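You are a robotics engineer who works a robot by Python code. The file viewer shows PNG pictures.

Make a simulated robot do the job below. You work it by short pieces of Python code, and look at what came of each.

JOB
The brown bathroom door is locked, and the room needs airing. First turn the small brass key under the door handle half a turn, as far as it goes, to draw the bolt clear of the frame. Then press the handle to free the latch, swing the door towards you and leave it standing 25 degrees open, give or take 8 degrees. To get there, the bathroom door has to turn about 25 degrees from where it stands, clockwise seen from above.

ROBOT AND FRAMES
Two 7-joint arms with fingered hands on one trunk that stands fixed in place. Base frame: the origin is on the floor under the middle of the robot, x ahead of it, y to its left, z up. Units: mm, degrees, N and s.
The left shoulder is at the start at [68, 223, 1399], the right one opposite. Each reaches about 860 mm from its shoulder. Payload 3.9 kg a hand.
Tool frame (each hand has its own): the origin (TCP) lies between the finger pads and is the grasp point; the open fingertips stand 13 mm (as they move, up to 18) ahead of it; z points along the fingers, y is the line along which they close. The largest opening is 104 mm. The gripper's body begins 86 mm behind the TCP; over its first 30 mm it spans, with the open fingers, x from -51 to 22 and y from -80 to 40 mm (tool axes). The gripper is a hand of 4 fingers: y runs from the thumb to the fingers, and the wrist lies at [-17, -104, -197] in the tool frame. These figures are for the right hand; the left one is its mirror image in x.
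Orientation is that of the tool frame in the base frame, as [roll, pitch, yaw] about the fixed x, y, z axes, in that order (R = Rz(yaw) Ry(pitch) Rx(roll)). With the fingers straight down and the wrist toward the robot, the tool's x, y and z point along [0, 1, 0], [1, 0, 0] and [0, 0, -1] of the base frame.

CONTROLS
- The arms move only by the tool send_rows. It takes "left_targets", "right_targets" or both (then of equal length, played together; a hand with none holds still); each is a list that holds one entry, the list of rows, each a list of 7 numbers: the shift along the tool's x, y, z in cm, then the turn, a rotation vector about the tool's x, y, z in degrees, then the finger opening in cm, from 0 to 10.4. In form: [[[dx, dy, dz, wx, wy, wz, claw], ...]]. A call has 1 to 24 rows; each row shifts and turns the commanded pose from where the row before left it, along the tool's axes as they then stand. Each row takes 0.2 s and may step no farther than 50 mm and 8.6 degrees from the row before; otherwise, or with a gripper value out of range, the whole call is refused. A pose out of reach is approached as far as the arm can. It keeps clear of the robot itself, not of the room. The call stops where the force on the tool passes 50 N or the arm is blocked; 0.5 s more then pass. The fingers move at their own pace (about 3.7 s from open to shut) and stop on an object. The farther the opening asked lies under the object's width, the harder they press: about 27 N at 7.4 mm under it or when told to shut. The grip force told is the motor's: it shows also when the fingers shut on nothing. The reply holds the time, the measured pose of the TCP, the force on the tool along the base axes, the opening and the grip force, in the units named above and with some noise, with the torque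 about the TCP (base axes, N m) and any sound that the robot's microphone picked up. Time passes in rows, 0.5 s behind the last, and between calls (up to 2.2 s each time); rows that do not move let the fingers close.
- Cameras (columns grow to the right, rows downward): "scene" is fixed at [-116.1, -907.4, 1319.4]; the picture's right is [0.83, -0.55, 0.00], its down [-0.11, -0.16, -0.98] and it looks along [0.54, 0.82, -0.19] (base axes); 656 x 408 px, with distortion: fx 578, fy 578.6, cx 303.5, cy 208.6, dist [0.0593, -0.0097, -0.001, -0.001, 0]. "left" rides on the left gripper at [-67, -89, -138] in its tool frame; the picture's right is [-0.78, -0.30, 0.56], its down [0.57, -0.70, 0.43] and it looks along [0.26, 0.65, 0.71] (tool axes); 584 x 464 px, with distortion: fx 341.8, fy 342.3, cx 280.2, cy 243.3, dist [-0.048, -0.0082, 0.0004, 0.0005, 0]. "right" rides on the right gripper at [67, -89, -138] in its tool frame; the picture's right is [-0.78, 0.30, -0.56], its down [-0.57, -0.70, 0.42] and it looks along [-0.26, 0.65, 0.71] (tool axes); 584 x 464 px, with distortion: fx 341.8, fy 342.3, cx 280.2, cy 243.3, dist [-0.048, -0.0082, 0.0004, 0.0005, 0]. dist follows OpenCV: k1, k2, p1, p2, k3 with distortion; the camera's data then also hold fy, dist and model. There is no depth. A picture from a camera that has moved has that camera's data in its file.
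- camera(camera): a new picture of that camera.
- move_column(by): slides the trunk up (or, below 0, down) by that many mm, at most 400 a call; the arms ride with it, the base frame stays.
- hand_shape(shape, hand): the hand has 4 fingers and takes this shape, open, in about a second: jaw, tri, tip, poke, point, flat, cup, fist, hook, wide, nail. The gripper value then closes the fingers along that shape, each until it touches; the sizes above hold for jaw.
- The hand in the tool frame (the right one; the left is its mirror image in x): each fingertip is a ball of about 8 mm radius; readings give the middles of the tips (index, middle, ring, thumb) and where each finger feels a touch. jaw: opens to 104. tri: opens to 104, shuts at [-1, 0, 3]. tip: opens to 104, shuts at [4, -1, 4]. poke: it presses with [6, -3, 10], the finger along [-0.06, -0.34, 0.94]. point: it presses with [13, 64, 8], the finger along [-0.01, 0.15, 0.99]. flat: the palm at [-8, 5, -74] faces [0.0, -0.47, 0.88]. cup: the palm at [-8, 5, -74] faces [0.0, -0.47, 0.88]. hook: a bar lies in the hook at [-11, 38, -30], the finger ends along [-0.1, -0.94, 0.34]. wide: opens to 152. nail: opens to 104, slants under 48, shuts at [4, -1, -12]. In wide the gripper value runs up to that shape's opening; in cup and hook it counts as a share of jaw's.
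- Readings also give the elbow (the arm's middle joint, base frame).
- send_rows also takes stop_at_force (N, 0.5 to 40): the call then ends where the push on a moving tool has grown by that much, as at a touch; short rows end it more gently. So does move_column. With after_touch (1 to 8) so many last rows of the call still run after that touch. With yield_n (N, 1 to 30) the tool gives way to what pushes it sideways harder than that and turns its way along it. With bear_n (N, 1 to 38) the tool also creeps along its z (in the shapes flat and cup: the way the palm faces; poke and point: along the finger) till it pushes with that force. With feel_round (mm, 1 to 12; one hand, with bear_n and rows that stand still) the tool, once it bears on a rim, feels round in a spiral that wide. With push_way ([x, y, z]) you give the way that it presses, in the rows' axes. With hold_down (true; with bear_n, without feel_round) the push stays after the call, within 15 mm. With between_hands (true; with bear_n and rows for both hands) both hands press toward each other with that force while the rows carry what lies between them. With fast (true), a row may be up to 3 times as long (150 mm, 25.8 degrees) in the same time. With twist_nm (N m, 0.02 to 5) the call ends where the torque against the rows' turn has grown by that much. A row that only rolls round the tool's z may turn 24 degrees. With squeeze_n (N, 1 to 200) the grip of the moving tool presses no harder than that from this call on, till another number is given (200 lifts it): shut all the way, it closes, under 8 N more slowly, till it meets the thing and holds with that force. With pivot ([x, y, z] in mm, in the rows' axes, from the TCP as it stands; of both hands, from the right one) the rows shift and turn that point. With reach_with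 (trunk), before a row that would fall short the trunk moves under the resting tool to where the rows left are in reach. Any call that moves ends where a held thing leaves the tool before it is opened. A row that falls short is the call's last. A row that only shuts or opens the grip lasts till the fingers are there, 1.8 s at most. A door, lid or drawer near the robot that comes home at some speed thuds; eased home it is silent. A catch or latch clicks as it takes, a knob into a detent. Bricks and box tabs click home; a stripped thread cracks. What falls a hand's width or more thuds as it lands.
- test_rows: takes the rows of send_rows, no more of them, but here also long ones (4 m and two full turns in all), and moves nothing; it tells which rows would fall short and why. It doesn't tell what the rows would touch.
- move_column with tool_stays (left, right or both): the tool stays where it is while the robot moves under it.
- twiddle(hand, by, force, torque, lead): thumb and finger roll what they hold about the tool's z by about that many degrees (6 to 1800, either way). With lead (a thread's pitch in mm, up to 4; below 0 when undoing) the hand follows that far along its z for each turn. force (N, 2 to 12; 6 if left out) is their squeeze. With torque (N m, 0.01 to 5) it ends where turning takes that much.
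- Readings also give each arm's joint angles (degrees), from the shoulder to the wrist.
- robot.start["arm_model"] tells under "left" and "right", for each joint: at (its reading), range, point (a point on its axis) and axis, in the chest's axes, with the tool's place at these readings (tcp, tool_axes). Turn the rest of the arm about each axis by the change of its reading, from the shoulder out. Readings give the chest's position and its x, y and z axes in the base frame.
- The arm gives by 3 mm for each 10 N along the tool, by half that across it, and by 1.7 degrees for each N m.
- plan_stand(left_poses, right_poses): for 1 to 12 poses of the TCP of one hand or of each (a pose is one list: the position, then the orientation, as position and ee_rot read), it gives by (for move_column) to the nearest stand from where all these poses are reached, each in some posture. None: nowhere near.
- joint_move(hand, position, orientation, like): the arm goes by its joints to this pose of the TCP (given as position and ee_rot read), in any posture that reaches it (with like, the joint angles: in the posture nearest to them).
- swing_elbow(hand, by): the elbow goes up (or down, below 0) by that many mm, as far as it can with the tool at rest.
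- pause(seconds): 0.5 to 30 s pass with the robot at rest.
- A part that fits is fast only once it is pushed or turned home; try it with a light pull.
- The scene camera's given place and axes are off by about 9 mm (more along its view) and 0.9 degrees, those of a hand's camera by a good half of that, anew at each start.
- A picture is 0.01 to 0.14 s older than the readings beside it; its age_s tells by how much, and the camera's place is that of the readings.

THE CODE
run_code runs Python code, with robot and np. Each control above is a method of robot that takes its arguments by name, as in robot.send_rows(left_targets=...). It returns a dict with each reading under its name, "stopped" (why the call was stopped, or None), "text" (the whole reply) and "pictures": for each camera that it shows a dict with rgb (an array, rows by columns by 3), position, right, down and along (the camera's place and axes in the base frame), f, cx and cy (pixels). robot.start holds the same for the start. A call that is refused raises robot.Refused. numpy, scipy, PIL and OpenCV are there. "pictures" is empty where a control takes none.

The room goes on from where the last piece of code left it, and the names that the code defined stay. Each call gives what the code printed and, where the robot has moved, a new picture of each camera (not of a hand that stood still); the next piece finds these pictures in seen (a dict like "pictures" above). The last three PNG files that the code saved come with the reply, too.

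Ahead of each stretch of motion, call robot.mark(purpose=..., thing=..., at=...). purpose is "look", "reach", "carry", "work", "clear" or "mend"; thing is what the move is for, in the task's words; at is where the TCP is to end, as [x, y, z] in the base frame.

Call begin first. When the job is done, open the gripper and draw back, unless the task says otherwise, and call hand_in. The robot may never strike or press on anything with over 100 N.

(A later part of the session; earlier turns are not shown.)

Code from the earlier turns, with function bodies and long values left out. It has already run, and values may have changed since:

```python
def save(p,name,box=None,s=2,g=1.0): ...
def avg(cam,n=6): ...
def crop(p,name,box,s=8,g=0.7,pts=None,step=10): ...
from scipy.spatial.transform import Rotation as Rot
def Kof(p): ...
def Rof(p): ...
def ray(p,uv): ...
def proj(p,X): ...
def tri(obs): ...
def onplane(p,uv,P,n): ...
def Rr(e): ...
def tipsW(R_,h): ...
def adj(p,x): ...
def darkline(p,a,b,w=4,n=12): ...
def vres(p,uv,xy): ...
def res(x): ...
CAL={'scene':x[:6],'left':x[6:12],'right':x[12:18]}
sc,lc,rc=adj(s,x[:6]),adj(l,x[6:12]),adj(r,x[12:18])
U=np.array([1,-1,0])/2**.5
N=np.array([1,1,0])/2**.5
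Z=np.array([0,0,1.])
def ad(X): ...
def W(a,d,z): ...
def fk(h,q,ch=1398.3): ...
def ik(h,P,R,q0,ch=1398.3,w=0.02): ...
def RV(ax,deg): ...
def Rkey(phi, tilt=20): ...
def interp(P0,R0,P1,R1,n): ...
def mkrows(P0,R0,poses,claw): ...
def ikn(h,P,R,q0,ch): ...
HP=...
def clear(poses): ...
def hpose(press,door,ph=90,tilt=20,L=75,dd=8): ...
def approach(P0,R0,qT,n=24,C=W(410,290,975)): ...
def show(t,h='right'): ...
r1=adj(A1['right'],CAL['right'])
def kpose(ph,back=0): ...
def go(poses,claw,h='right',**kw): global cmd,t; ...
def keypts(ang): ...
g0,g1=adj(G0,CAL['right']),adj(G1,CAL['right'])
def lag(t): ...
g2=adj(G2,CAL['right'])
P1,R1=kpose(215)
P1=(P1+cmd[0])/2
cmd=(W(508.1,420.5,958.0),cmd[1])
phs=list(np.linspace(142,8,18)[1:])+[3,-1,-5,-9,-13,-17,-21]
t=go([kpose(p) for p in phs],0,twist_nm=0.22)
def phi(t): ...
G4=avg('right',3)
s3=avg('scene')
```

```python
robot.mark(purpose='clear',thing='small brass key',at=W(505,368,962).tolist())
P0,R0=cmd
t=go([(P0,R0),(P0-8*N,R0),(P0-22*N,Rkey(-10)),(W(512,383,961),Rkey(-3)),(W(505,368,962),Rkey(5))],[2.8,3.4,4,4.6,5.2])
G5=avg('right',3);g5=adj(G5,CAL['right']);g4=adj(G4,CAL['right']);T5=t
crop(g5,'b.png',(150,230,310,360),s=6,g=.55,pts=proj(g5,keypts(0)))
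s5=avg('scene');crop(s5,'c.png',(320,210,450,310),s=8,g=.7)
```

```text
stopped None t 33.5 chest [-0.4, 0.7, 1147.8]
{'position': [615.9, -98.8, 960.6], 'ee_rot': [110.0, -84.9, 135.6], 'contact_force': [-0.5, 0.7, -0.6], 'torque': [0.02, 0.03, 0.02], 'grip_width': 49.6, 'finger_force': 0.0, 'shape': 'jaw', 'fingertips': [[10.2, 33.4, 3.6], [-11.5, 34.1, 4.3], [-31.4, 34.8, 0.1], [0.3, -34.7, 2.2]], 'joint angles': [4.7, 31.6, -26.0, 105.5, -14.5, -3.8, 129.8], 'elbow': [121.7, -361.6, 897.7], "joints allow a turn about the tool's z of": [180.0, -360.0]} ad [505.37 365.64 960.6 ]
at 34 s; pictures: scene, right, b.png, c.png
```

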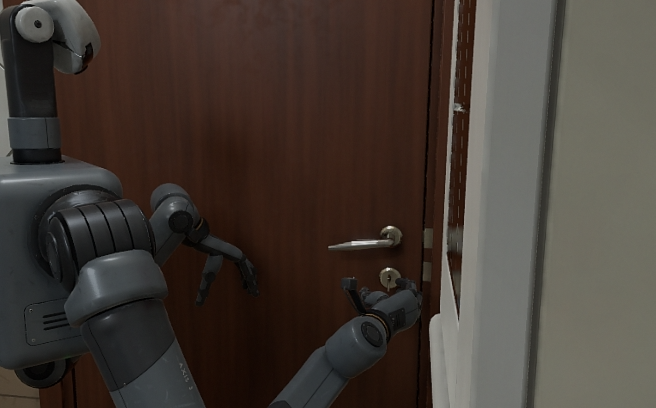

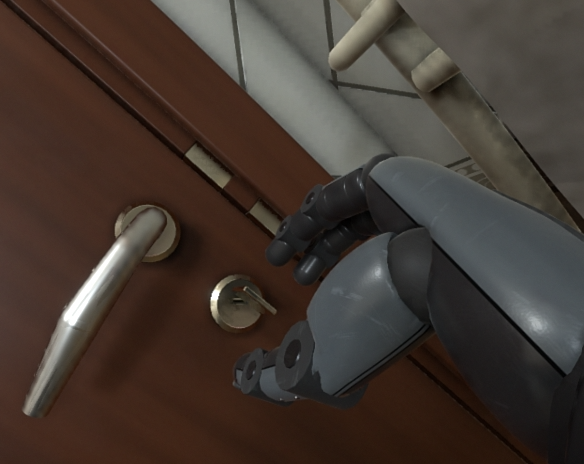

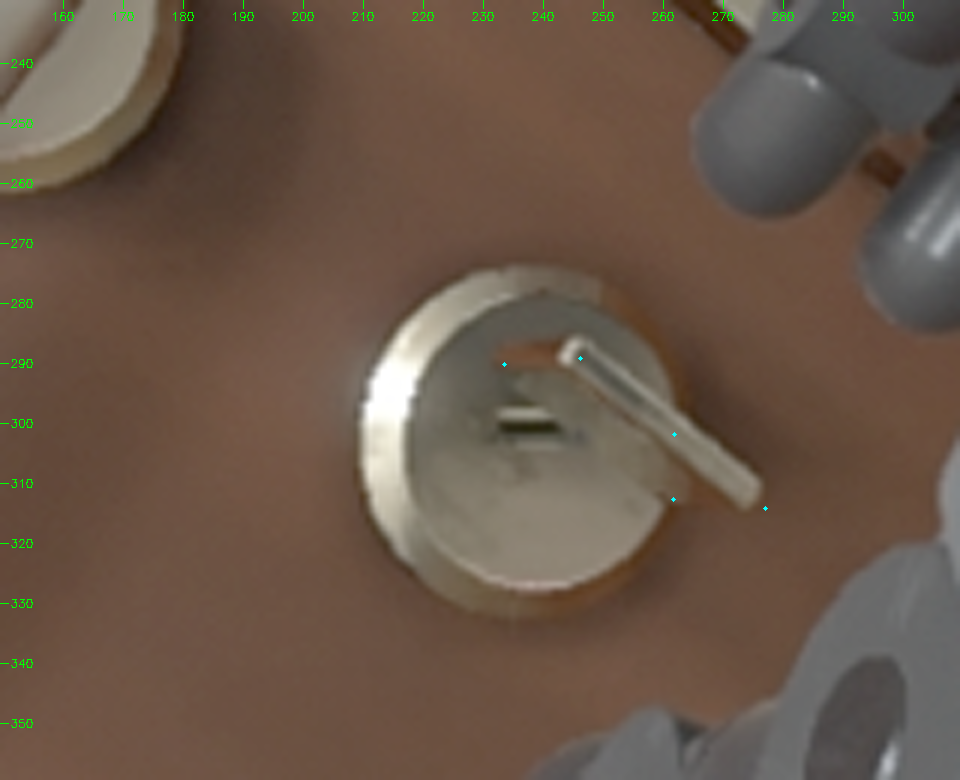

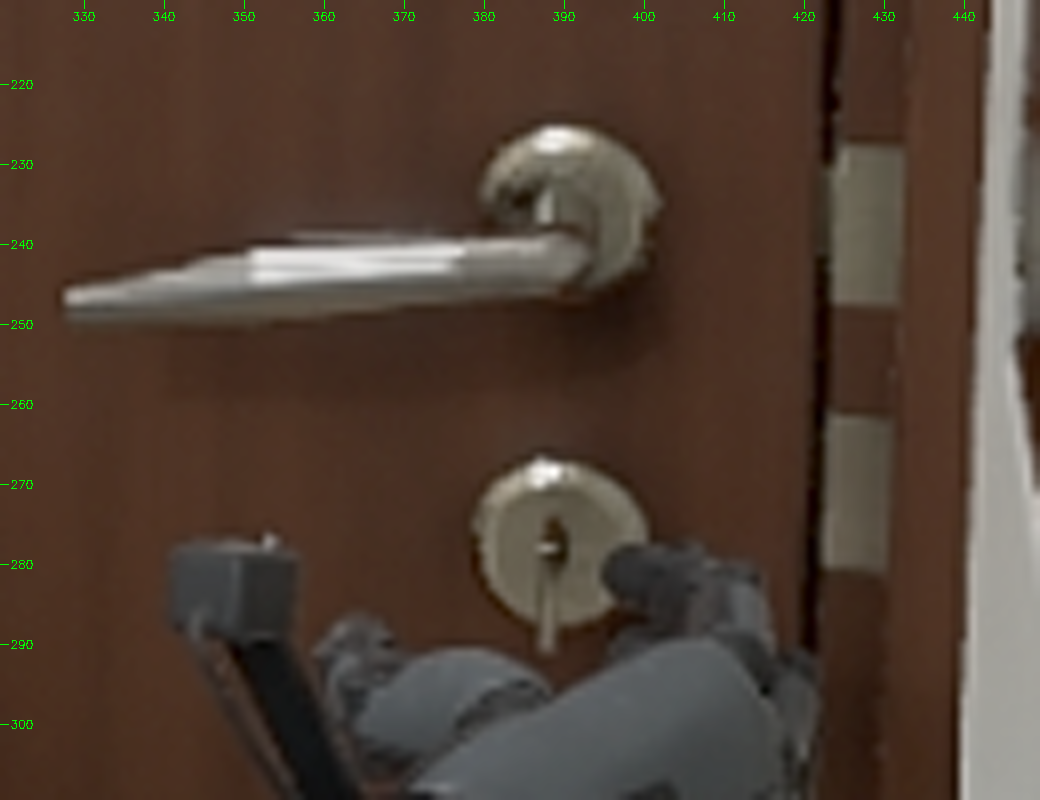

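```python
cmd=(W(505.3,366,960.8),cmd[1])
print('tip',ad(tri([(sc,(328,248)),(lc,(387.5,157.5)),(g5,(33,415))])[0]),tri([(sc,(328,248)),(lc,(387.5,157.5)),(g5,(33,415))])[1])
ob=[(sc,(351,245)),(lc,(403,110)),(g5,(76,325)),(rc,(19,144))];print('knee',ad(tri(ob)[0]),tri(ob)[1])
ob=[(sc,(377.5,243)),(lc,(411,77)),(g5,(130,248)),(rc,(80,145)),(g4,(100,315))];print('k2',ad(tri(ob)[0]),tri(ob)[1])
ob=[(sc,(390.6,236)),(rc,(99.7,106)),(lc,(376,70)),(g5,(149,232)),(g4,(120,268)),(g1,(307,425)),(g2,(288,443))];print('rose',ad(tri(ob)[0]),tri(ob)[1])
crop(g5,'a.png',(0,190,200,430),s=4,g=.6,step=20)
crop(r1,'b.png',(290,330,584,464),s=4,g=.55,step=20)
for z in (0,100,200,300): print(z,[onplane(r1,uv,z*Z,Z).round() for uv in((355,450),(365,420),(380,402),(455,370))],[onplane(lc,uv,z*Z,Z).round() for uv in((545,463),(583,447))])
```

```text
tip [ 391.61  424.45 1019.1 ] [[0.6, -0.2], [0.3, 1.4], [-1.0, -0.5]]
knee [ 440.27  414.34 1032.24] [[1.2, -1.2], [0.7, 4.0], [-1.6, -1.1], [0.9, 0.6]]
k2 [ 488.07  414.53 1037.26] [[-1.0, -0.6], [0.6, 0.7], [-0.9, 0.8], [0.7, -0.4], [4.5, -5.3]]
rose [ 511.72  462.91 1039.45] [[-0.8, 0.2], [-0.4, 0.3], [-0.3, -0.2], [-0.9, -1.1], [1.9, -0.4], [0.9, -0.4], [-2.4, 1.4]]
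0 [array([115., 291.,   0.]), array([189., 214.,   0.]), array([223., 142.,  -0.]), array([ 229., -106.,    0.])] [array([234.,  74.,   0.]), array([228., -34.,   0.])]
100 [array([149., 245., 100.]), array([217., 175., 100.]), array([248., 109., 100.]), array([ 254., -117.,  100.])] [array([240.,  74., 100.]), array([234., -26., 100.])]
200 [array([184., 199., 200.]), array([245., 135., 200.]), array([273.,  76., 200.]), array([ 278., -128.,  200.])] [array([246.,  74., 200.]), array([241., -18., 200.])]
300 [array([218., 152., 300.]), array([273.,  96., 300.]), array([298.,  43., 300.]), array([ 302., -138.,  300.])] [array([252.,  74., 300.]), array([247., -10., 300.])]
at 34 s; pictures: a.png, b.png
```

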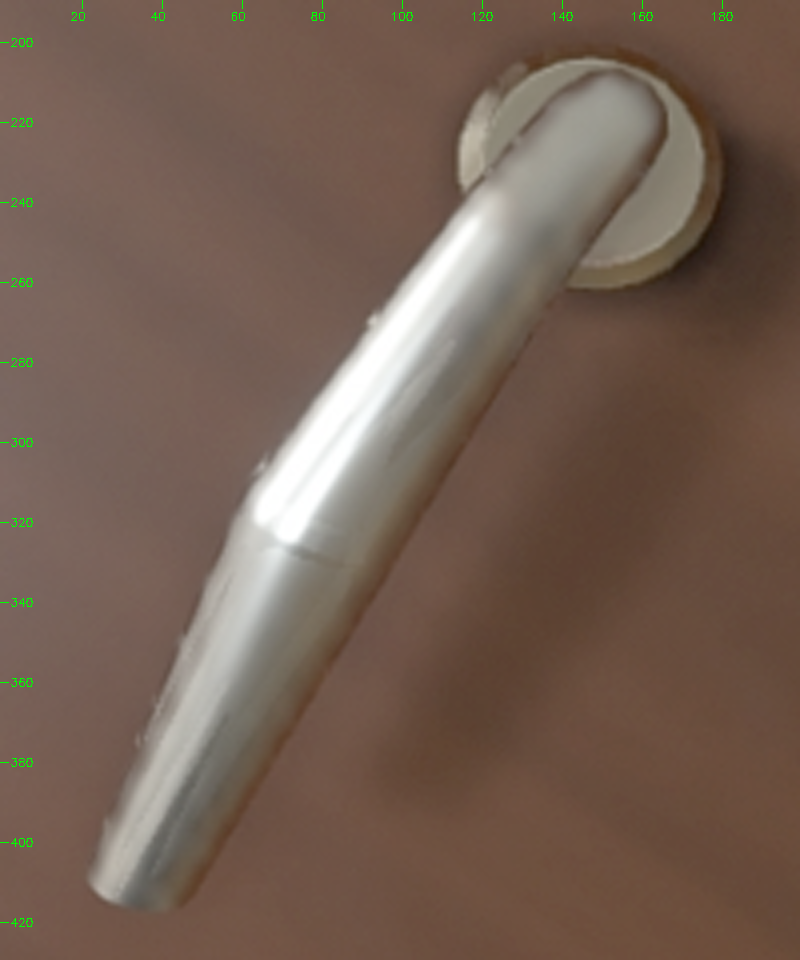

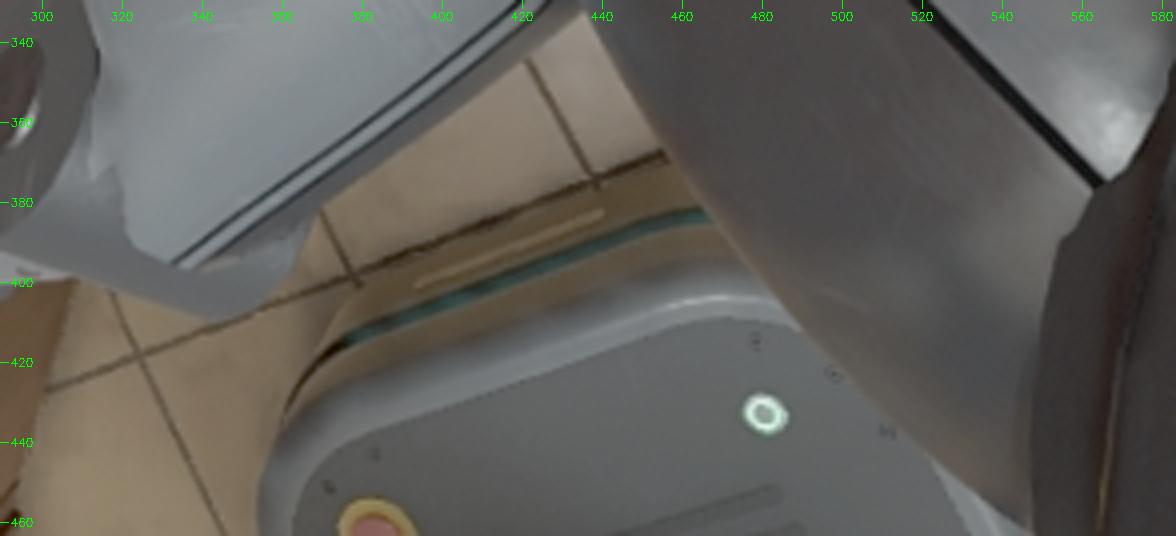

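```python
HA=W(512,421,1039.3);HG=W(-228,470,0)
LV=W(436,414.8,1032)
def hpose(press,door,back=0,tilt=20,follow=1.0):
    Rp=RV(-N,press);Rd=RV(-Z,door);R=Rkey(98,tilt)
    P=LV-R@np.array([0,0,-8.])-back*N
    P=HA+Rp@(P-HA)
    return HG+Rd@(P-HG),RV(-Z,door*follow)@Rp@R
for up in (72,110,150):
    o=-up*Z
    ps=[(P+o,R) for P,R in [hpose(0,0,55),hpose(0,0),hpose(20,0),hpose(45,0),hpose(45,4),hpose(0,10),hpose(0,15),hpose(0,20),hpose(0,25),hpose(0,25,35),hpose(0,25,70)]]
    print(up,robot.test_rows(right_targets=[mkrows(*cmd,ps,4)])['text'].split('\n')[0])
    q=np.array(t['right_joint angles']);pr=cmd
    for P,R in ps:
        for P_,R_ in interp(*pr,P,R,6): q,e=ikn('right',P_,R_,q,1148)
        pr=(P,R);pts=fk('right',q,1148+up)[2];print('   ',q.round(),round(e,1),pts[3].round(),pts[5].round())
PL=np.array(t['left_position']);RL=Rr(t['left_ee_rot']);qL=np.array(t['left_joint angles']);print(PL,qL)
def lpath(PL,n=20):
    E=PL+np.array([-250,-50,-570.]);C=PL+np.array([0,-170,-380.])
    return [((1-u)**2*PL+2*u*(1-u)*C+u*u*E,RV(-Z,35*min(1,u*1.6))@RL) for u in np.arange(1,n+1)/n]
q=qL.copy();n25=RV(-Z,25)@N
for P,R in lpath(PL):
    q,e=ikn('left',P,R,q,1148);pts=fk('left',q,1148)[2];X=P+(HP*[-1,1,1])@R.T
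    print(q.round(),round(e,1),pts[3].round(),pts[5].round(),(X@N).max().round(),(X@n25).max().round())
print(HG@n25,robot.test_rows(left_targets=[mkrows(PL,RL,lpath(PL),10.4)])['text'])
```

```text
72 right hand would fall short: row 10, 11 (row 10: joint 1, 4 at its end (1 is at the shoulder); short by 7.0 mm and 0.0 degrees; another posture of the arm reaches the last pose; with reach_with the robot looks for a place from which the rows are in reach)
    [ -0.  17. -17. 101. -50.  30.  63.] 0.0 [  98. -297.  940.] [ 427. -219. 1001.]
    [  8.  12. -19.  92. -50.  28.  61.] 0.0 [ 140. -271.  942.] [ 466. -181. 1001.]
    [  9.  12. -17.  87. -54.  36.  44.] 0.0 [ 146. -271.  943.] [ 478. -192.  985.]
    [ 12.  14. -15.  81. -58.  44.  24.] 0.0 [ 161. -280.  949.] [ 497. -211.  974.]
    [  2.  15. -14.  92. -60.  41.  25.] 0.0 [ 111. -292.  941.] [ 447. -232.  974.]
    [-16.  14. -17. 115. -51.  23.  56.] 0.0 [  12. -283.  941.] [ 345. -221. 1001.]
    [-30.  11. -16. 124. -52.  25.  52.] 0.0 [ -58. -262.  960.] [ 282. -234. 1001.]
    [-45.   5. -16. 132. -53.  31.  46.] 0.0 [-125. -219.  998.] [ 218. -241. 1001.]
    [-63.  -1. -18. 137. -52.  40.  37.] 0.0 [-177. -170. 1059.] [ 154. -242. 1001.]
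    [-66.  25. -23. 144. -13.  34.   4.] 5.9 [-201. -288. 1104.] [ 126. -256.  995.]
    [-66.  45. -25. 144.  13.  48. -19.] 24.1 [-176. -377. 1144.] [ 103. -269.  966.]
110 right hand would fall short: row 11 (row 11: joint 1, 4 at its end (1 is at the shoulder); short by 8.0 mm and 0.0 degrees; another posture of the arm reaches the last pose; with reach_with the robot looks for a place from which the rows are in reach)
    [ -2.  13. -16.  96. -48.  35.  57.] 0.0 [  90. -280.  974.] [ 427. -219. 1001.]
    [  6.   9. -18.  87. -48.  33.  54.] 0.0 [ 132. -255.  976.] [ 466. -181. 1001.]
    [  8.   9. -16.  82. -52.  40.  37.] 0.0 [ 141. -258.  978.] [ 478. -192.  985.]
    [ 11.  11. -14.  75. -56.  47.  17.] 0.0 [ 158. -267.  984.] [ 497. -211.  974.]
    [  1.  12. -13.  86. -58.  45.  18.] 0.0 [ 107. -279.  975.] [ 447. -232.  974.]
    [-18.  10. -16. 110. -49.  29.  50.] 0.0 [   4. -263.  977.] [ 345. -221. 1001.]
    [-31.   7. -15. 119. -50.  31.  45.] 0.0 [ -62. -244.  998.] [ 282. -234. 1001.]
    [-45.   3. -16. 126. -49.  35.  39.] 0.0 [-123. -211. 1034.] [ 218. -241. 1001.]
    [-61.  -1. -17. 131. -47.  42.  31.] 0.0 [-172. -174. 1088.] [ 154. -242. 1001.]
    [-66.  14. -21. 135. -27.  41.  15.] 0.1 [-201. -236. 1125.] [ 121. -254. 1001.]
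    [-66.  51. -27. 144.  22.  47. -28.] 4.5 [-166. -397. 1193.] [  90. -266.  994.]
150 every row is in reach
    [ -2.  10. -15.  89. -46.  39.  50.] 0.0 [  87. -266. 1011.] [ 427. -219. 1001.]
    [  6.   6. -17.  81. -46.  37.  48.] 0.0 [ 128. -242. 1014.] [ 466. -181. 1001.]
    [  8.   7. -15.  75. -49.  45.  31.] 0.0 [ 140. -246. 1016.] [ 478. -192.  985.]
    [ 12.   9. -14.  68. -54.  51.  10.] 0.0 [ 160. -256. 1023.] [ 497. -211.  974.]
    [  2.  10. -13.  79. -55.  48.  11.] 0.0 [ 107. -267. 1013.] [ 447. -232.  974.]
    [-18.   7. -16. 104. -46.  34.  43.] 0.0 [   2. -248. 1016.] [ 345. -221. 1001.]
    [-31.   5. -15. 112. -47.  36.  39.] 0.0 [ -60. -231. 1036.] [ 282. -234. 1001.]
    [-44.   1. -15. 119. -46.  40.  34.] 0.0 [-117. -203. 1070.] [ 218. -241. 1001.]
    [-58.  -1. -16. 124. -43.  46.  27.] 0.0 [-163. -176. 1118.] [ 154. -242. 1001.]
    [-64.   2. -16. 126. -38.  49.  23.] 0.0 [-185. -185. 1144.] [ 121. -254. 1001.]
    [-66.  32. -25. 133.  -1.  46.  -9.] 0.0 [-196. -319. 1194.] [  88. -266. 1001.]
[402.7 135.6 923. ] [  -4.6   -4.1  -31.7  143.8  -23.4 -106.6   14.5]
[-11.  -3. -35. 141. -23. -98.  15.] 0.0 [ 39. 192. 861.] [ 299.  141. 1082.] 457.0 508.0
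[-16.  -1. -37. 138. -22. -90.  15.] 0.0 [ 12. 199. 864.] [ 298.  131. 1046.] 444.0 501.0
[-20.   1. -38. 134. -22. -82.  15.] 0.0 [ -7. 207. 868.] [ 297.  123. 1010.] 431.0 495.0
[-22.   3. -39. 130. -21. -75.  15.] 0.0 [-21. 214. 871.] [294. 116. 975.] 418.0 487.0
[-24.   4. -39. 126. -20. -69.  15.] 0.0 [-30. 222. 874.] [290. 110. 942.] 405.0 478.0
[-25.   6. -40. 122. -19. -63.  15.] 0.0 [-36. 229. 876.] [285. 106. 909.] 391.0 468.0
[-26.   7. -40. 118. -18. -57.  15.] 0.0 [-40. 236. 878.] [280. 103. 877.] 378.0 458.0
[-26.   9. -41. 113. -17. -52.  14.] 0.0 [-42. 242. 879.] [273. 101. 846.] 365.0 446.0
[-26.  10. -41. 109. -16. -47.  14.] 0.0 [-42. 247. 879.] [265. 101. 816.] 352.0 434.0
[-25.  11. -42. 104. -15. -42.  13.] 0.0 [-42. 252. 880.] [256. 102. 787.] 338.0 421.0
[-25.  12. -43.  99. -15. -37.  12.] 0.0 [-40. 256. 880.] [246. 104. 759.] 325.0 407.0
[-25.  13. -43.  95. -14. -32.  11.] 0.0 [-38. 260. 879.] [235. 108. 732.] 311.0 392.0
[-25.  12. -43.  89. -15. -27.  11.] 0.0 [-40. 257. 880.] [221. 111. 706.] 300.0 377.0
[-26.  10. -42.  84. -17. -21.  10.] 0.0 [-45. 246. 880.] [205. 113. 681.] 289.0 362.0
[-28.   7. -40.  78. -20. -16.  10.] 0.0 [-49. 234. 881.] [186. 117. 657.] 279.0 346.0
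[-29.   4. -37.  72. -22. -10.   8.] 0.0 [-52. 221. 882.] [167. 123. 633.] 270.0 330.0
[-29.   2. -33.  65. -23.  -4.   6.] 0.0 [-52. 208. 883.] [146. 130. 611.] 260.0 313.0
[-29.  -1. -29.  59. -23.   1.   2.] 0.0 [-49. 197. 882.] [125. 138. 590.] 250.0 295.0
[-28.  -3. -26.  52. -22.   7.  -2.] 0.0 [-43. 190. 880.] [101. 148. 569.] 241.0 277.0
[-26.  -4. -23.  43. -20.  14.  -6.] 0.0 [-32. 187. 877.] [ 77. 159. 550.] 232.0 258.0
329.60769623034594 every row is in reach
left fingertips at the last pose, as now bent (base frame): [[195.0, 41.0, 349.0], [209.0, 60.0, 348.0], [222.0, 79.0, 352.0], [104.0, 120.0, 351.0]]
at 34 s; pictures: scene
```

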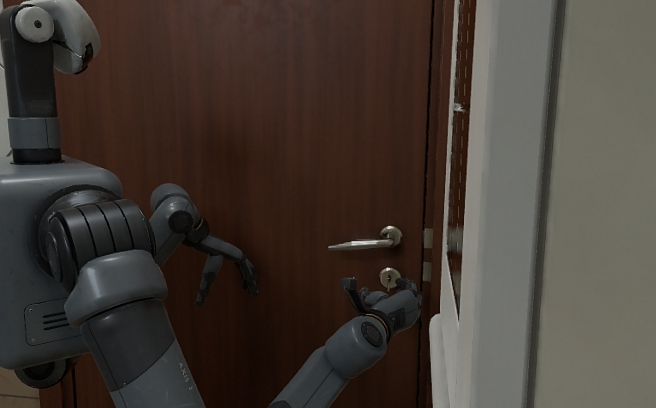

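```python
import functools
hp=functools.partial(hpose,tilt=15)
LP=lpath(PL)
robot.mark(purpose='reach',thing='door handle',at=hp(0,0)[0].tolist())
ps=interp(*cmd,*hp(0,0,52),12)
t=robot.send_rows(right_targets=[mkrows(*cmd,ps,5.2)],left_targets=[mkrows(PL,RL,LP[:12],10.4)]);show(t);show(t,'left');cmd=ps[-1]
if not t['stopped']:
    t=robot.move_column(by=180,tool_stays='right');show(t);show(t,'left')
print(ad(cmd[0]),np.degrees(Rot.from_matrix(cmd[1].T@Rr(t['right_ee_rot'])).as_rotvec()))
G6=avg('right',3);g6=adj(G6,CAL['right'])
LVP=np.array([W(512,422,1039),W(488,414.5,1037.5),W(440,414.3,1032.5),W(391.6,424.5,1019)])
crop(g6,'a.png',(100,150,420,464),s=3,g=.6,step=20,pts=proj(g6,LVP))
```

```text
stopped None t 36.4 chest [-0.4, 1.0, 1147.6]
{'position': [570.3, -46.4, 1030.9], 'ee_rot': [104.9, 8.0, 135.5], 'contact_force': [0.0, 0.3, -0.1], 'torque': [0.0, 0.02, 0.0], 'grip_width': 49.5, 'finger_force': 0.1, 'shape': 'jaw', 'fingertips': [[10.2, 33.4, 3.6], [-11.5, 34.1, 4.3], [-31.4, 34.8, 0.1], [0.3, -34.7, 2.2]], 'joint angles': [4.0, 16.5, -14.4, 105.2, -52.7, 28.8, 70.8], 'elbow': [122.7, -298.7, 869.8], "joints allow a turn about the tool's z of": [100.0, -250.0]} ad [ 436.07  370.45 1030.9 ]
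stopped None t 36.4 chest [-0.4, 1.0, 1147.6]
{'position': [313.6, 36.4, 534.1], 'ee_rot': [-179.9, 0.2, 56.3], 'contact_force': [-0.2, -0.2, 0.0], 'torque': [-0.01, -0.01, 0.02], 'grip_width': 104.0, 'finger_force': 0.0, 'shape': 'jaw', 'fingertips': [[-12.0, 59.5, 3.9], [10.4, 59.5, 3.6], [34.5, 60.2, -0.4], [-0.4, -60.0, 0.5]], 'joint angles': [-19.8, 18.8, -49.1, 93.7, -16.9, -31.5, 23.2], 'elbow': [-16.8, 292.5, 879.9], "joints allow a turn about the tool's z of": [70.0, -20.0]} ad [196.01 247.49 534.1 ]
stopped None t 39.6 chest [0.4, 0.1, 1328.6]
{'position': [570.3, -47.2, 1029.7], 'ee_rot': [104.9, 8.0, 135.5], 'contact_force': [0.0, 0.0, 0.9], 'torque': [-0.02, 0.01, 0.01], 'grip_width': 49.5, 'finger_force': 0.0, 'shape': 'jaw', 'fingertips': [[10.2, 33.4, 3.6], [-11.5, 34.1, 4.3], [-31.4, 34.8, 0.1], [0.3, -34.7, 2.2]], 'joint angles': [-0.6, 3.6, -11.1, 79.0, -44.5, 50.9, 42.9], 'elbow': [98.9, -237.0, 1041.3]} ad [ 436.64  369.89 1029.7 ]
stopped None t 39.6 chest [0.4, 0.1, 1328.6]
{'position': [311.6, 36.2, 714.1], 'ee_rot': [-179.9, 0.2, 56.4], 'contact_force': [0.3, 0.3, 0.5], 'torque': [-0.03, -0.01, -0.01], 'grip_width': 104.0, 'finger_force': 0.1, 'shape': 'jaw', 'fingertips': [[-12.0, 59.5, 3.9], [10.4, 59.5, 3.6], [34.5, 60.2, -0.4], [-0.4, -60.0, 0.5]], 'joint angles': [-19.8, 18.8, -49.0, 93.8, -16.9, -31.5, 23.3], 'elbow': [-15.2, 290.5, 1057.8]} ad [194.74 245.93 714.1 ]
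[ 436.29  370.53 1029.95] [-0.17  0.48 -0.13]
at 40 s; pictures: scene, right, left, a.png
```

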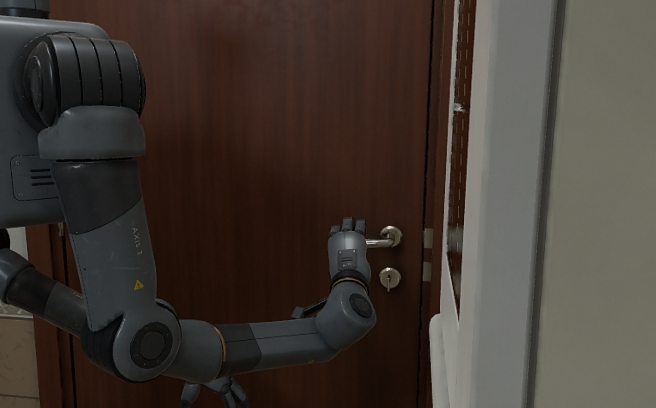

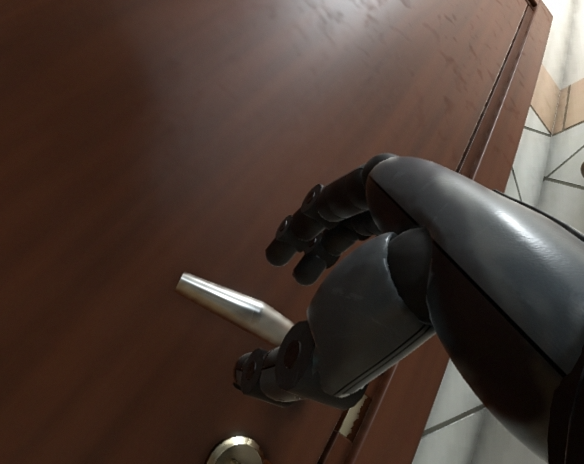

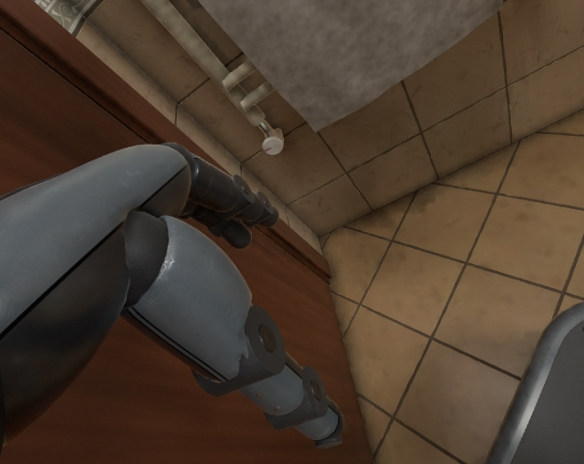

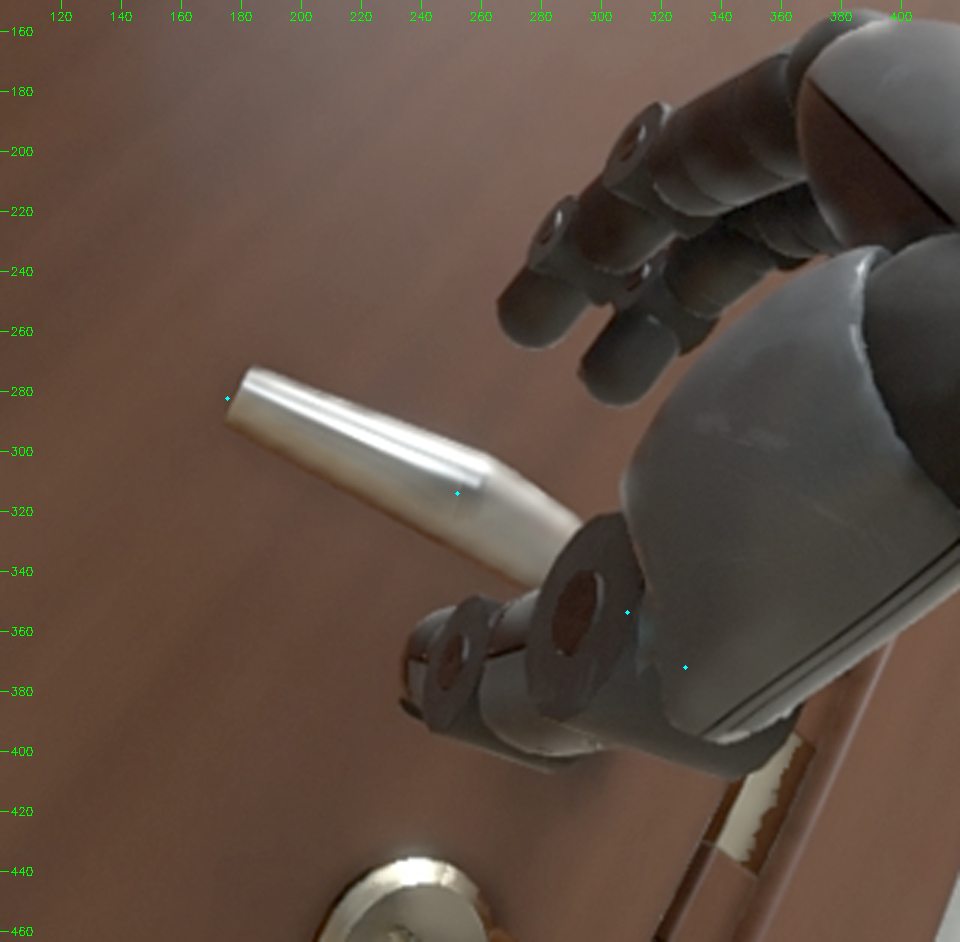

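```python
ps=[hp(0,0),hp(20,0),hp(45,0),hp(45,4),hp(0,10),hp(0,15),hp(0,20),hp(0,25),hp(0,25,35),hp(0,25,70)]
tx=robot.test_rows(right_targets=[mkrows(*cmd,ps,4)])['text'];print(tx)
if tx.startswith('every'):
    ps=[hp(0,0,b) for b in (42,30,18,8,2,0,0,0)]
    t=robot.send_rows(right_targets=[mkrows(*cmd,ps,[5.2,5.2,4.8,4.4,4,3.2,0,0])],left_targets=[mkrows(*LP[11],LP[12:],10.4)]);show(t);show(t,'left');cmd=ps[-1]
    if not t['stopped'] and t['right_finger_force']<20: t=go([cmd]*2,0)
    print(np.array([ad(p) for p in tipsW(t,'right')]))
```

```text
every row is in reach
right fingertips at the last pose, as now bent (base frame): [[295.0, -156.0, 1059.0], [303.0, -175.0, 1063.0], [306.0, -196.0, 1067.0], [285.0, -180.0, 995.0]]
stopped None t 41.8 chest [0.2, -0.0, 1328.6]
{'position': [606.1, -9.0, 1030.0], 'ee_rot': [104.9, 8.0, 135.6], 'contact_force': [1.0, 0.5, 2.3], 'torque': [-0.02, 0.0, 0.01], 'grip_width': 10.4, 'finger_force': 0.1, 'shape': 'jaw', 'fingertips': [[8.0, 11.6, 5.6], [-12.1, 14.1, 3.6], [-30.2, 12.1, 1.7], [-0.3, -15.6, 3.4]], 'touch': [[7.8, 5.9, -0.6], None, [-30.2, 7.3, -2.3], [0.2, -9.5, -2.3]], 'joint angles': [7.7, 6.1, -19.4, 72.5, -32.0, 44.9, 34.4], 'elbow': [138.0, -239.9, 1046.4], "joints allow a turn about the tool's z of": [40.0, -220.0]} ad [ 434.94  422.21 1030.  ]
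stopped None t 41.8 chest [0.2, -0.0, 1328.6]
{'position': [152.7, 85.3, 531.5], 'ee_rot': [-180.0, 0.0, 55.1], 'contact_force': [0.4, -0.3, 1.1], 'torque': [0.0, 0.0, 0.01], 'grip_width': 104.0, 'finger_force': 0.1, 'shape': 'jaw', 'fingertips': [[-12.0, 59.5, 3.9], [10.4, 59.5, 3.6], [34.5, 60.2, -0.4], [-0.4, -60.0, 0.5]], 'joint angles': [-25.9, -4.3, -21.9, 42.3, -20.6, 14.2, -5.8], 'elbow': [-27.3, 187.0, 1055.9], "joints allow a turn about the tool's z of": [110.0, 0.0]} ad [ 47.66 168.29 531.5 ]
stopped None t 42.7 chest [2.3, 0.7, 1328.5]
{'position': [610.1, -7.8, 1025.3], 'ee_rot': [105.1, 7.7, 135.6], 'contact_force': [4.9, 4.1, 1.1], 'mean force': [1.94, 1.56, 0.62], 'torque': [0.15, 0.03, 0.06], 'grip_width': 4.6, 'finger_force': 27.3, 'shape': 'jaw', 'fingertips': [[7.2, 6.6, 3.6], [-11.2, 4.9, 0.2], [-30.5, 8.8, -1.6], [0.7, -7.8, 0.9]], 'touch': [[9.1, 8.2, -6.9], [-10.8, 5.6, -5.1], [-29.8, 7.3, -6.0], [-0.7, -6.7, -9.0]], 'joint angles': [7.9, 5.9, -19.5, 71.9, -31.8, 45.0, 34.3], 'elbow': [143.1, -239.3, 1046.4], "joints allow a turn about the tool's z of": [40.0, -220.0]} ad [ 436.92  425.89 1025.3 ]
[[ 429.    431.   1029.72]
 [ 447.38  427.47 1031.44]
 [ 465.94  426.94 1038.22]
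 [ 437.28  424.73 1017.51]]
at 43 s; pictures: scene, right, left
```

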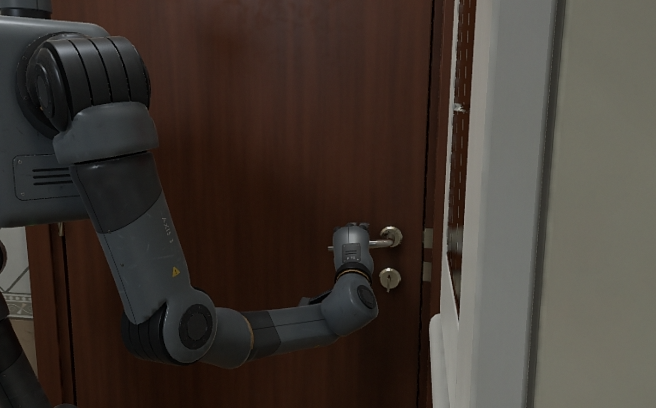

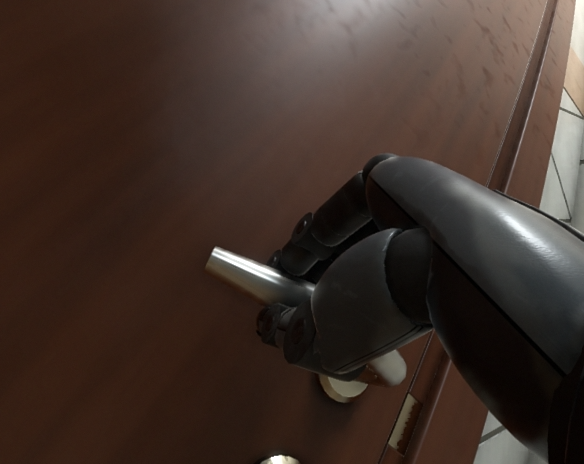

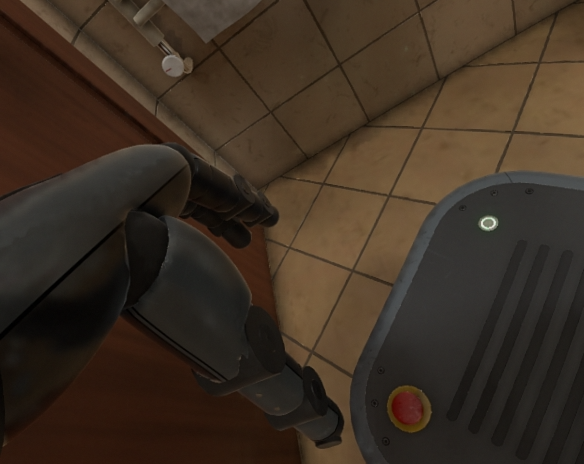

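```python
L0=avg('left',3)
Pg,Rg=W(436.5,425.2,1026),cmd[1];cmd=(Pg,Rg)
def hq(press,door,back=0):
    Rp=RV(-N,press);Rd=RV(-Z,door)
    return HG+Rd@(HA+Rp@(Pg-back*N-HA)-HG),Rd@Rp@Rg
def st(t):
    P=np.array(t['right_position']);print('F',ad(np.array(t['right_contact_force'])),'T',ad(np.array(t['right_torque'])),'err',ad(P-cmd[0]),'phi',phi(t)-98,'axis torque',(np.cross((P-HA)/1000,t['right_contact_force'])+t['right_torque'])@N)
robot.mark(purpose='work',thing='door handle',at=hq(35,0)[0].tolist())
t=go([hq(p,0) for p in (3,7,11,15,19,23)],0,stop_at_force=25);st(t)
s6=avg('scene',3);crop(s6,'c.png',(320,210,450,310),s=8,g=.6)
```

```text
stopped None t 44.5 chest [-0.7, 0.2, 1328.3]
{'position': [615.4, -13.9, 1004.3], 'ee_rot': [104.5, 30.3, 135.4], 'contact_force': [3.3, 5.1, 5.0], 'torque': [0.15, 0.26, 0.01], 'grip_width': 3.2, 'finger_force': 26.7, 'shape': 'jaw', 'fingertips': [[7.0, 7.7, 4.8], [-10.5, 5.2, 2.0], [-29.1, 7.9, -1.4], [0.6, -7.2, 1.6]], 'touch': [[9.4, 11.6, -10.4], [-11.4, 6.3, -4.6], [-29.8, 4.3, -5.9], [0.6, -5.9, -8.8]], 'joint angles': [13.0, 11.7, -24.3, 65.1, -28.9, 51.3, 14.1], 'elbow': [165.5, -265.2, 1056.7], "joints allow a turn about the tool's z of": [60.0, -190.0]} ad [ 444.98  425.32 1004.3 ]
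F [-1.27  5.94  5.  ] T [-0.08  0.29  0.01] err [-2.72  0.12  6.74] phi 22.300608230558566 axis torque 0.6695500204977652
at 44 s; pictures: scene, right, c.png
```

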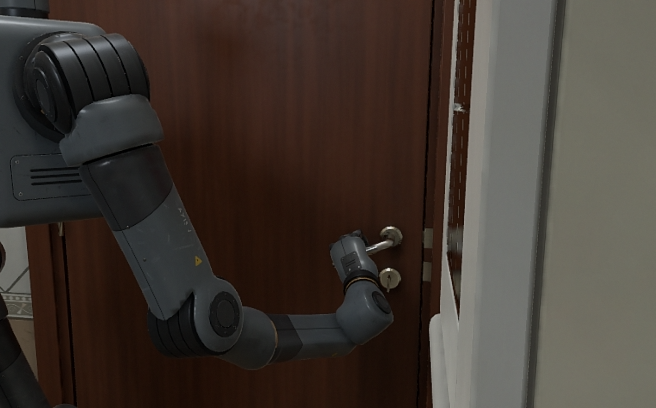

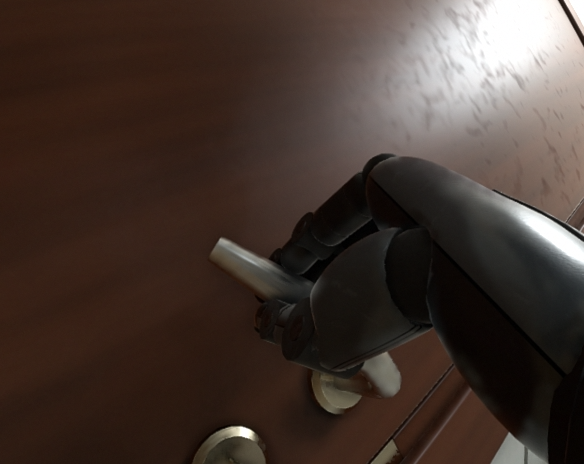

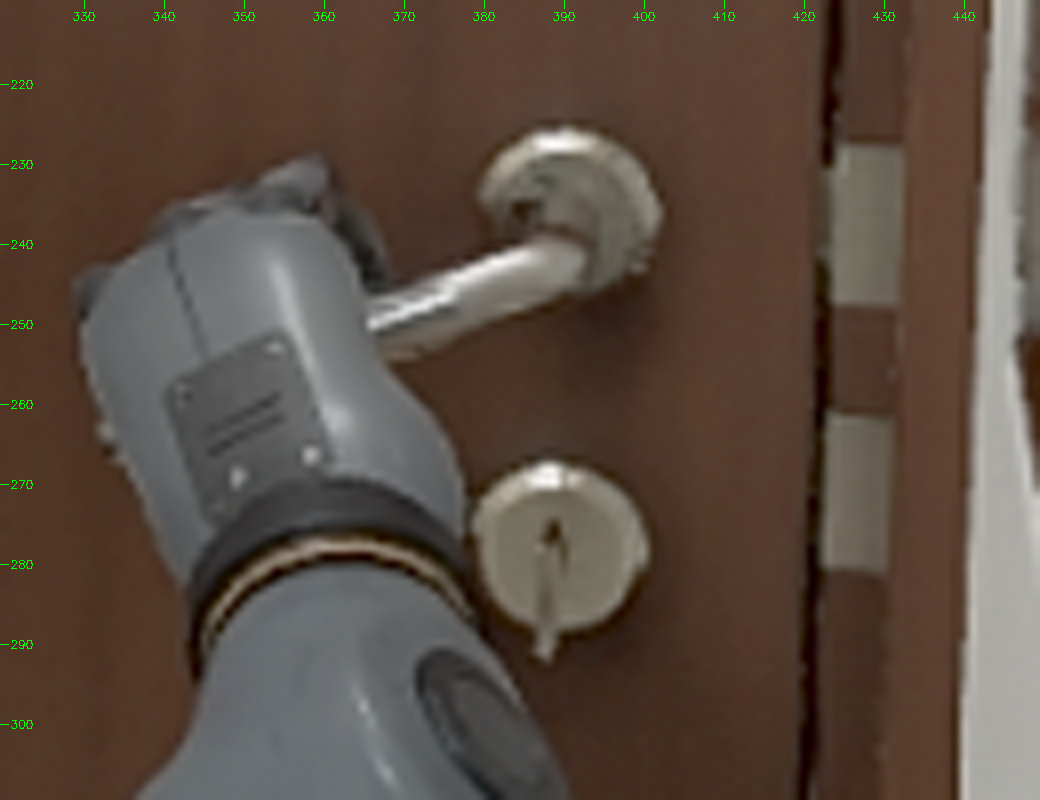

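```python
cmd=(cmd[0]+RV(-N,23)@(hp(0,0)[0]-Pg),cmd[1])
Pg=W(436.3,424,1027.5)
t=go([hq(p,0) for p in np.arange(26,54,3)],0,stop_at_force=12);st(t)
s7=avg('scene',3);crop(s7,'c.png',(320,210,450,310),s=8,g=.6)
```

```text
stopped stopped in row 9 (right hand): the force on the tool changed by as much as was asked; the commanded pose now lies on the row's line, as far along as the tool got t 46.9 chest [-1.7, 1.3, 1328.8]
{'position': [624.9, -24.0, 985.6], 'ee_rot': [103.4, 51.8, 134.4], 'contact_force': [-3.6, 5.1, 5.1], 'torque': [0.33, 0.29, -0.13], 'grip_width': 4.2, 'finger_force': 26.7, 'shape': 'jaw', 'fingertips': [[6.8, 6.6, 3.7], [-10.7, 3.3, -0.2], [-30.2, 5.7, -0.3], [1.3, -4.0, -0.6]], 'touch': [[10.3, 12.3, -12.9], None, None, [-0.2, -5.1, -10.7]], 'joint angles': [17.2, 13.8, -24.9, 58.1, -33.8, 56.7, -2.0], 'elbow': [187.1, -271.3, 1063.8], "joints allow a turn about the tool's z of": [70.0, -150.0]} ad [458.84 424.9  985.6 ]
heard thud
stopped in row 9 (right hand) the force on the tool changed by as much as was asked; the commanded pose now lies on the row's line, as far along as the tool got
F [-6.15  1.06  5.1 ] T [ 0.03  0.44 -0.13] err [0. 0. 0.] phi 43.801526770831515 axis torque 1.0398673108472536
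at 47 s; pictures: scene, right, c.png
```

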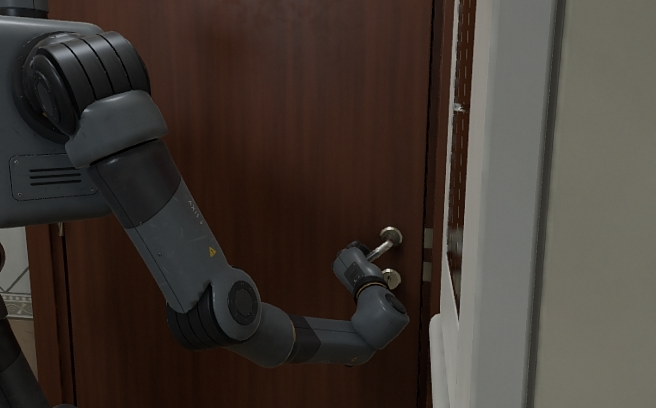

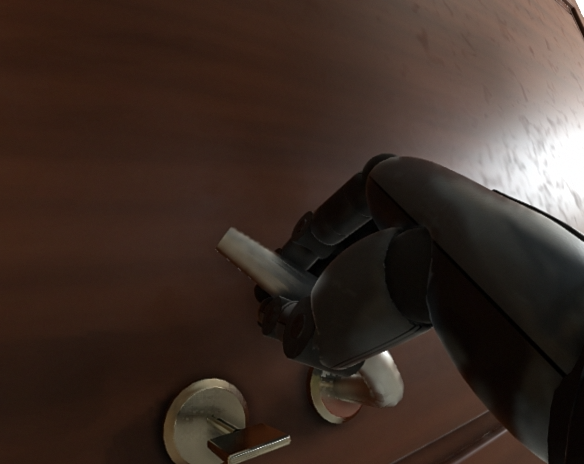

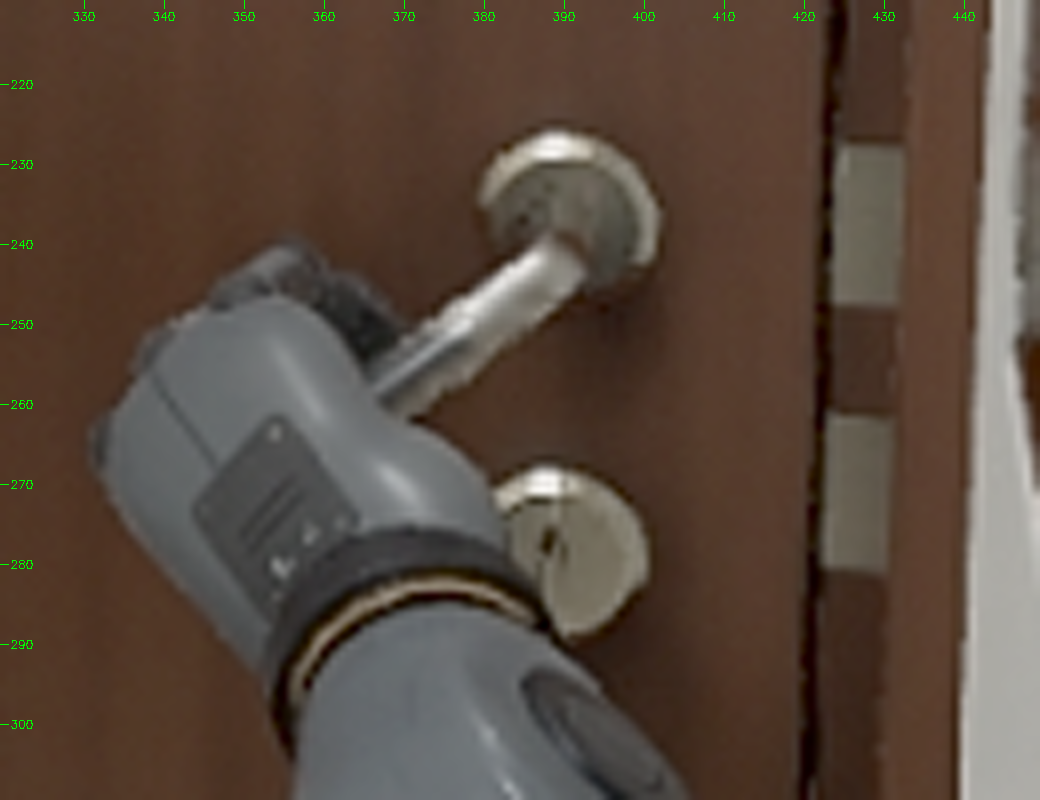

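```python
Pc,Rc=cmd
Pg=W(436.3,424,1029.5)
def hd(s_,door,back=0):
    # s_=1: pressed as now, 0: lever level
    P,R=hq(42*s_,0,back);P1,R1=hq(42,0)
    P=P+s_*(Pc-P1);R=Rot.from_rotvec(s_*Rot.from_matrix(Rc@R1.T).as_rotvec()).as_matrix()@R
    Rd=RV(-Z,door);return HG+Rd@(P-HG),Rd@R
robot.mark(purpose='work',thing='bathroom door',at=hd(0,25)[0].tolist())
t=go([hd(1,a_) for a_ in (.4,1,1.8,2.6,3.4,4.2)],0,stop_at_force=20);st(t)
ps=[hd(s_,a_) for s_,a_ in ((1,6),(.5,10),(0,14),(0,20),(0,25))]+[hd(0,25,35),hd(0,25,70)]
print(robot.test_rows(right_targets=[mkrows(*cmd,ps,0)])['text'])
```

```text
stopped None t 49.4 chest [-1.5, 1.0, 1328.8]
{'position': [586.0, -55.5, 986.0], 'ee_rot': [103.3, 51.6, 130.3], 'contact_force': [-3.5, 5.8, 4.6], 'torque': [0.31, 0.2, -0.13], 'grip_width': 4.1, 'finger_force': 27.1, 'shape': 'jaw', 'fingertips': [[6.6, 5.5, 3.1], [-10.7, 3.3, -0.2], [-29.1, 0.9, -1.9], [1.2, -5.5, -0.4]], 'touch': [[10.2, 12.2, -13.8], None, [-28.5, 3.2, -11.5], [-0.9, -4.7, -10.8]], 'joint angles': [6.1, 16.6, -22.7, 71.4, -35.4, 52.6, -1.6], 'elbow': [128.9, -292.9, 1050.4], "joints allow a turn about the tool's z of": [70.0, -150.0]} ad [453.61 375.12 986.  ]
F [-6.58  1.63  4.6 ] T [ 0.08  0.36 -0.13] err [-0.09  0.4   0.4 ] phi 43.69390833132741 axis torque 0.9797288181681153
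every row is in reach
right fingertips at the last pose, as now bent (base frame): [[294.0, -164.0, 1030.0], [297.0, -182.0, 1031.0], [300.0, -200.0, 1032.0], [291.0, -173.0, 1021.0]]
at 49 s; pictures: scene, right
```

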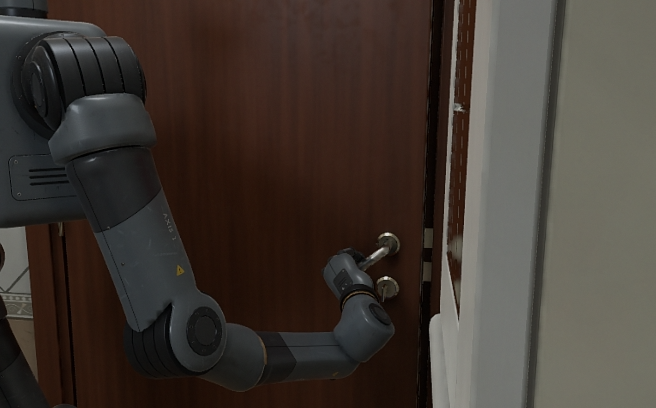

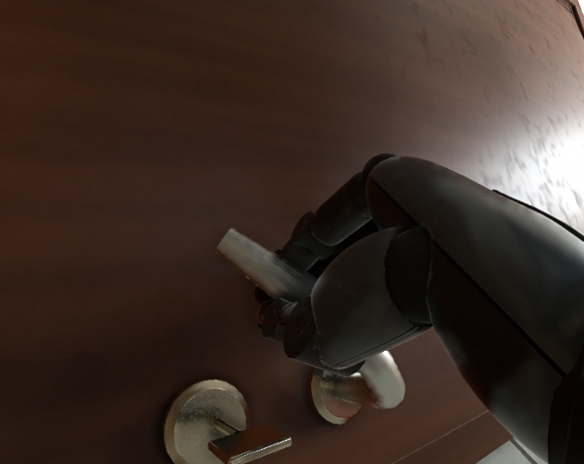

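```python
w=np.array([.4,.8]+[1]*16+[.8,.55,.3,.12]);ang=4.2+np.cumsum(w)/w.sum()*(25-4.2)
ps=[hd(float(np.clip((18-a_)/12,0,1)),a_) for a_ in ang]
t=go(ps,0);st(t)
L1=avg('left',3);l1=adj(L1,CAL['left'])
s8=adj(avg('scene',3),CAL['scene'])
def dp(P,a_): return HG+RV(-Z,a_)@(P-HG)
crop(l1,'a.png',(200,0,584,464),s=2,g=.6,step=40,pts=proj(l1,[dp(W(a,473,8),25) for a in (575,450,300,200,100)]))
crop(s8,'c.png',(200,200,450,408),s=4,g=.6,step=20,pts=proj(s8,[dp(W(512.3,463,z_),a_) for z_ in(1039.3,951.5) for a_ in (20,25,30)]))
```

```text
stopped None t 54.1 chest [0.3, 1.5, 1327.3]
{'position': [358.8, -146.7, 1024.6], 'ee_rot': [105.0, 8.5, 110.1], 'contact_force': [-0.4, 6.2, -1.3], 'torque': [0.04, -0.06, -0.12], 'grip_width': 3.7, 'finger_force': 26.9, 'shape': 'jaw', 'fingertips': [[7.2, 2.7, 2.1], [-10.9, 2.1, -0.2], [-29.4, -1.3, -2.9], [-0.3, -6.9, 0.8]], 'touch': [[8.8, 8.0, -13.9], None, [-30.1, 5.2, -12.6], [-2.3, -10.0, -19.2]], 'joint angles': [-50.2, 12.9, -21.9, 116.9, -17.6, 47.0, 5.6], 'elbow': [-150.0, -249.2, 1131.8], "joints allow a turn about the tool's z of": [40.0, -120.0]} ad [ 357.44  149.98 1024.6 ]
F [-4.67  4.1  -1.3 ] T [ 0.07 -0.01 -0.12] err [ 2.82  2.41 -4.9 ] phi 1.3563934474300368 axis torque -0.1464634144562722
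at 54 s; pictures: scene, right, a.png, c.png
```

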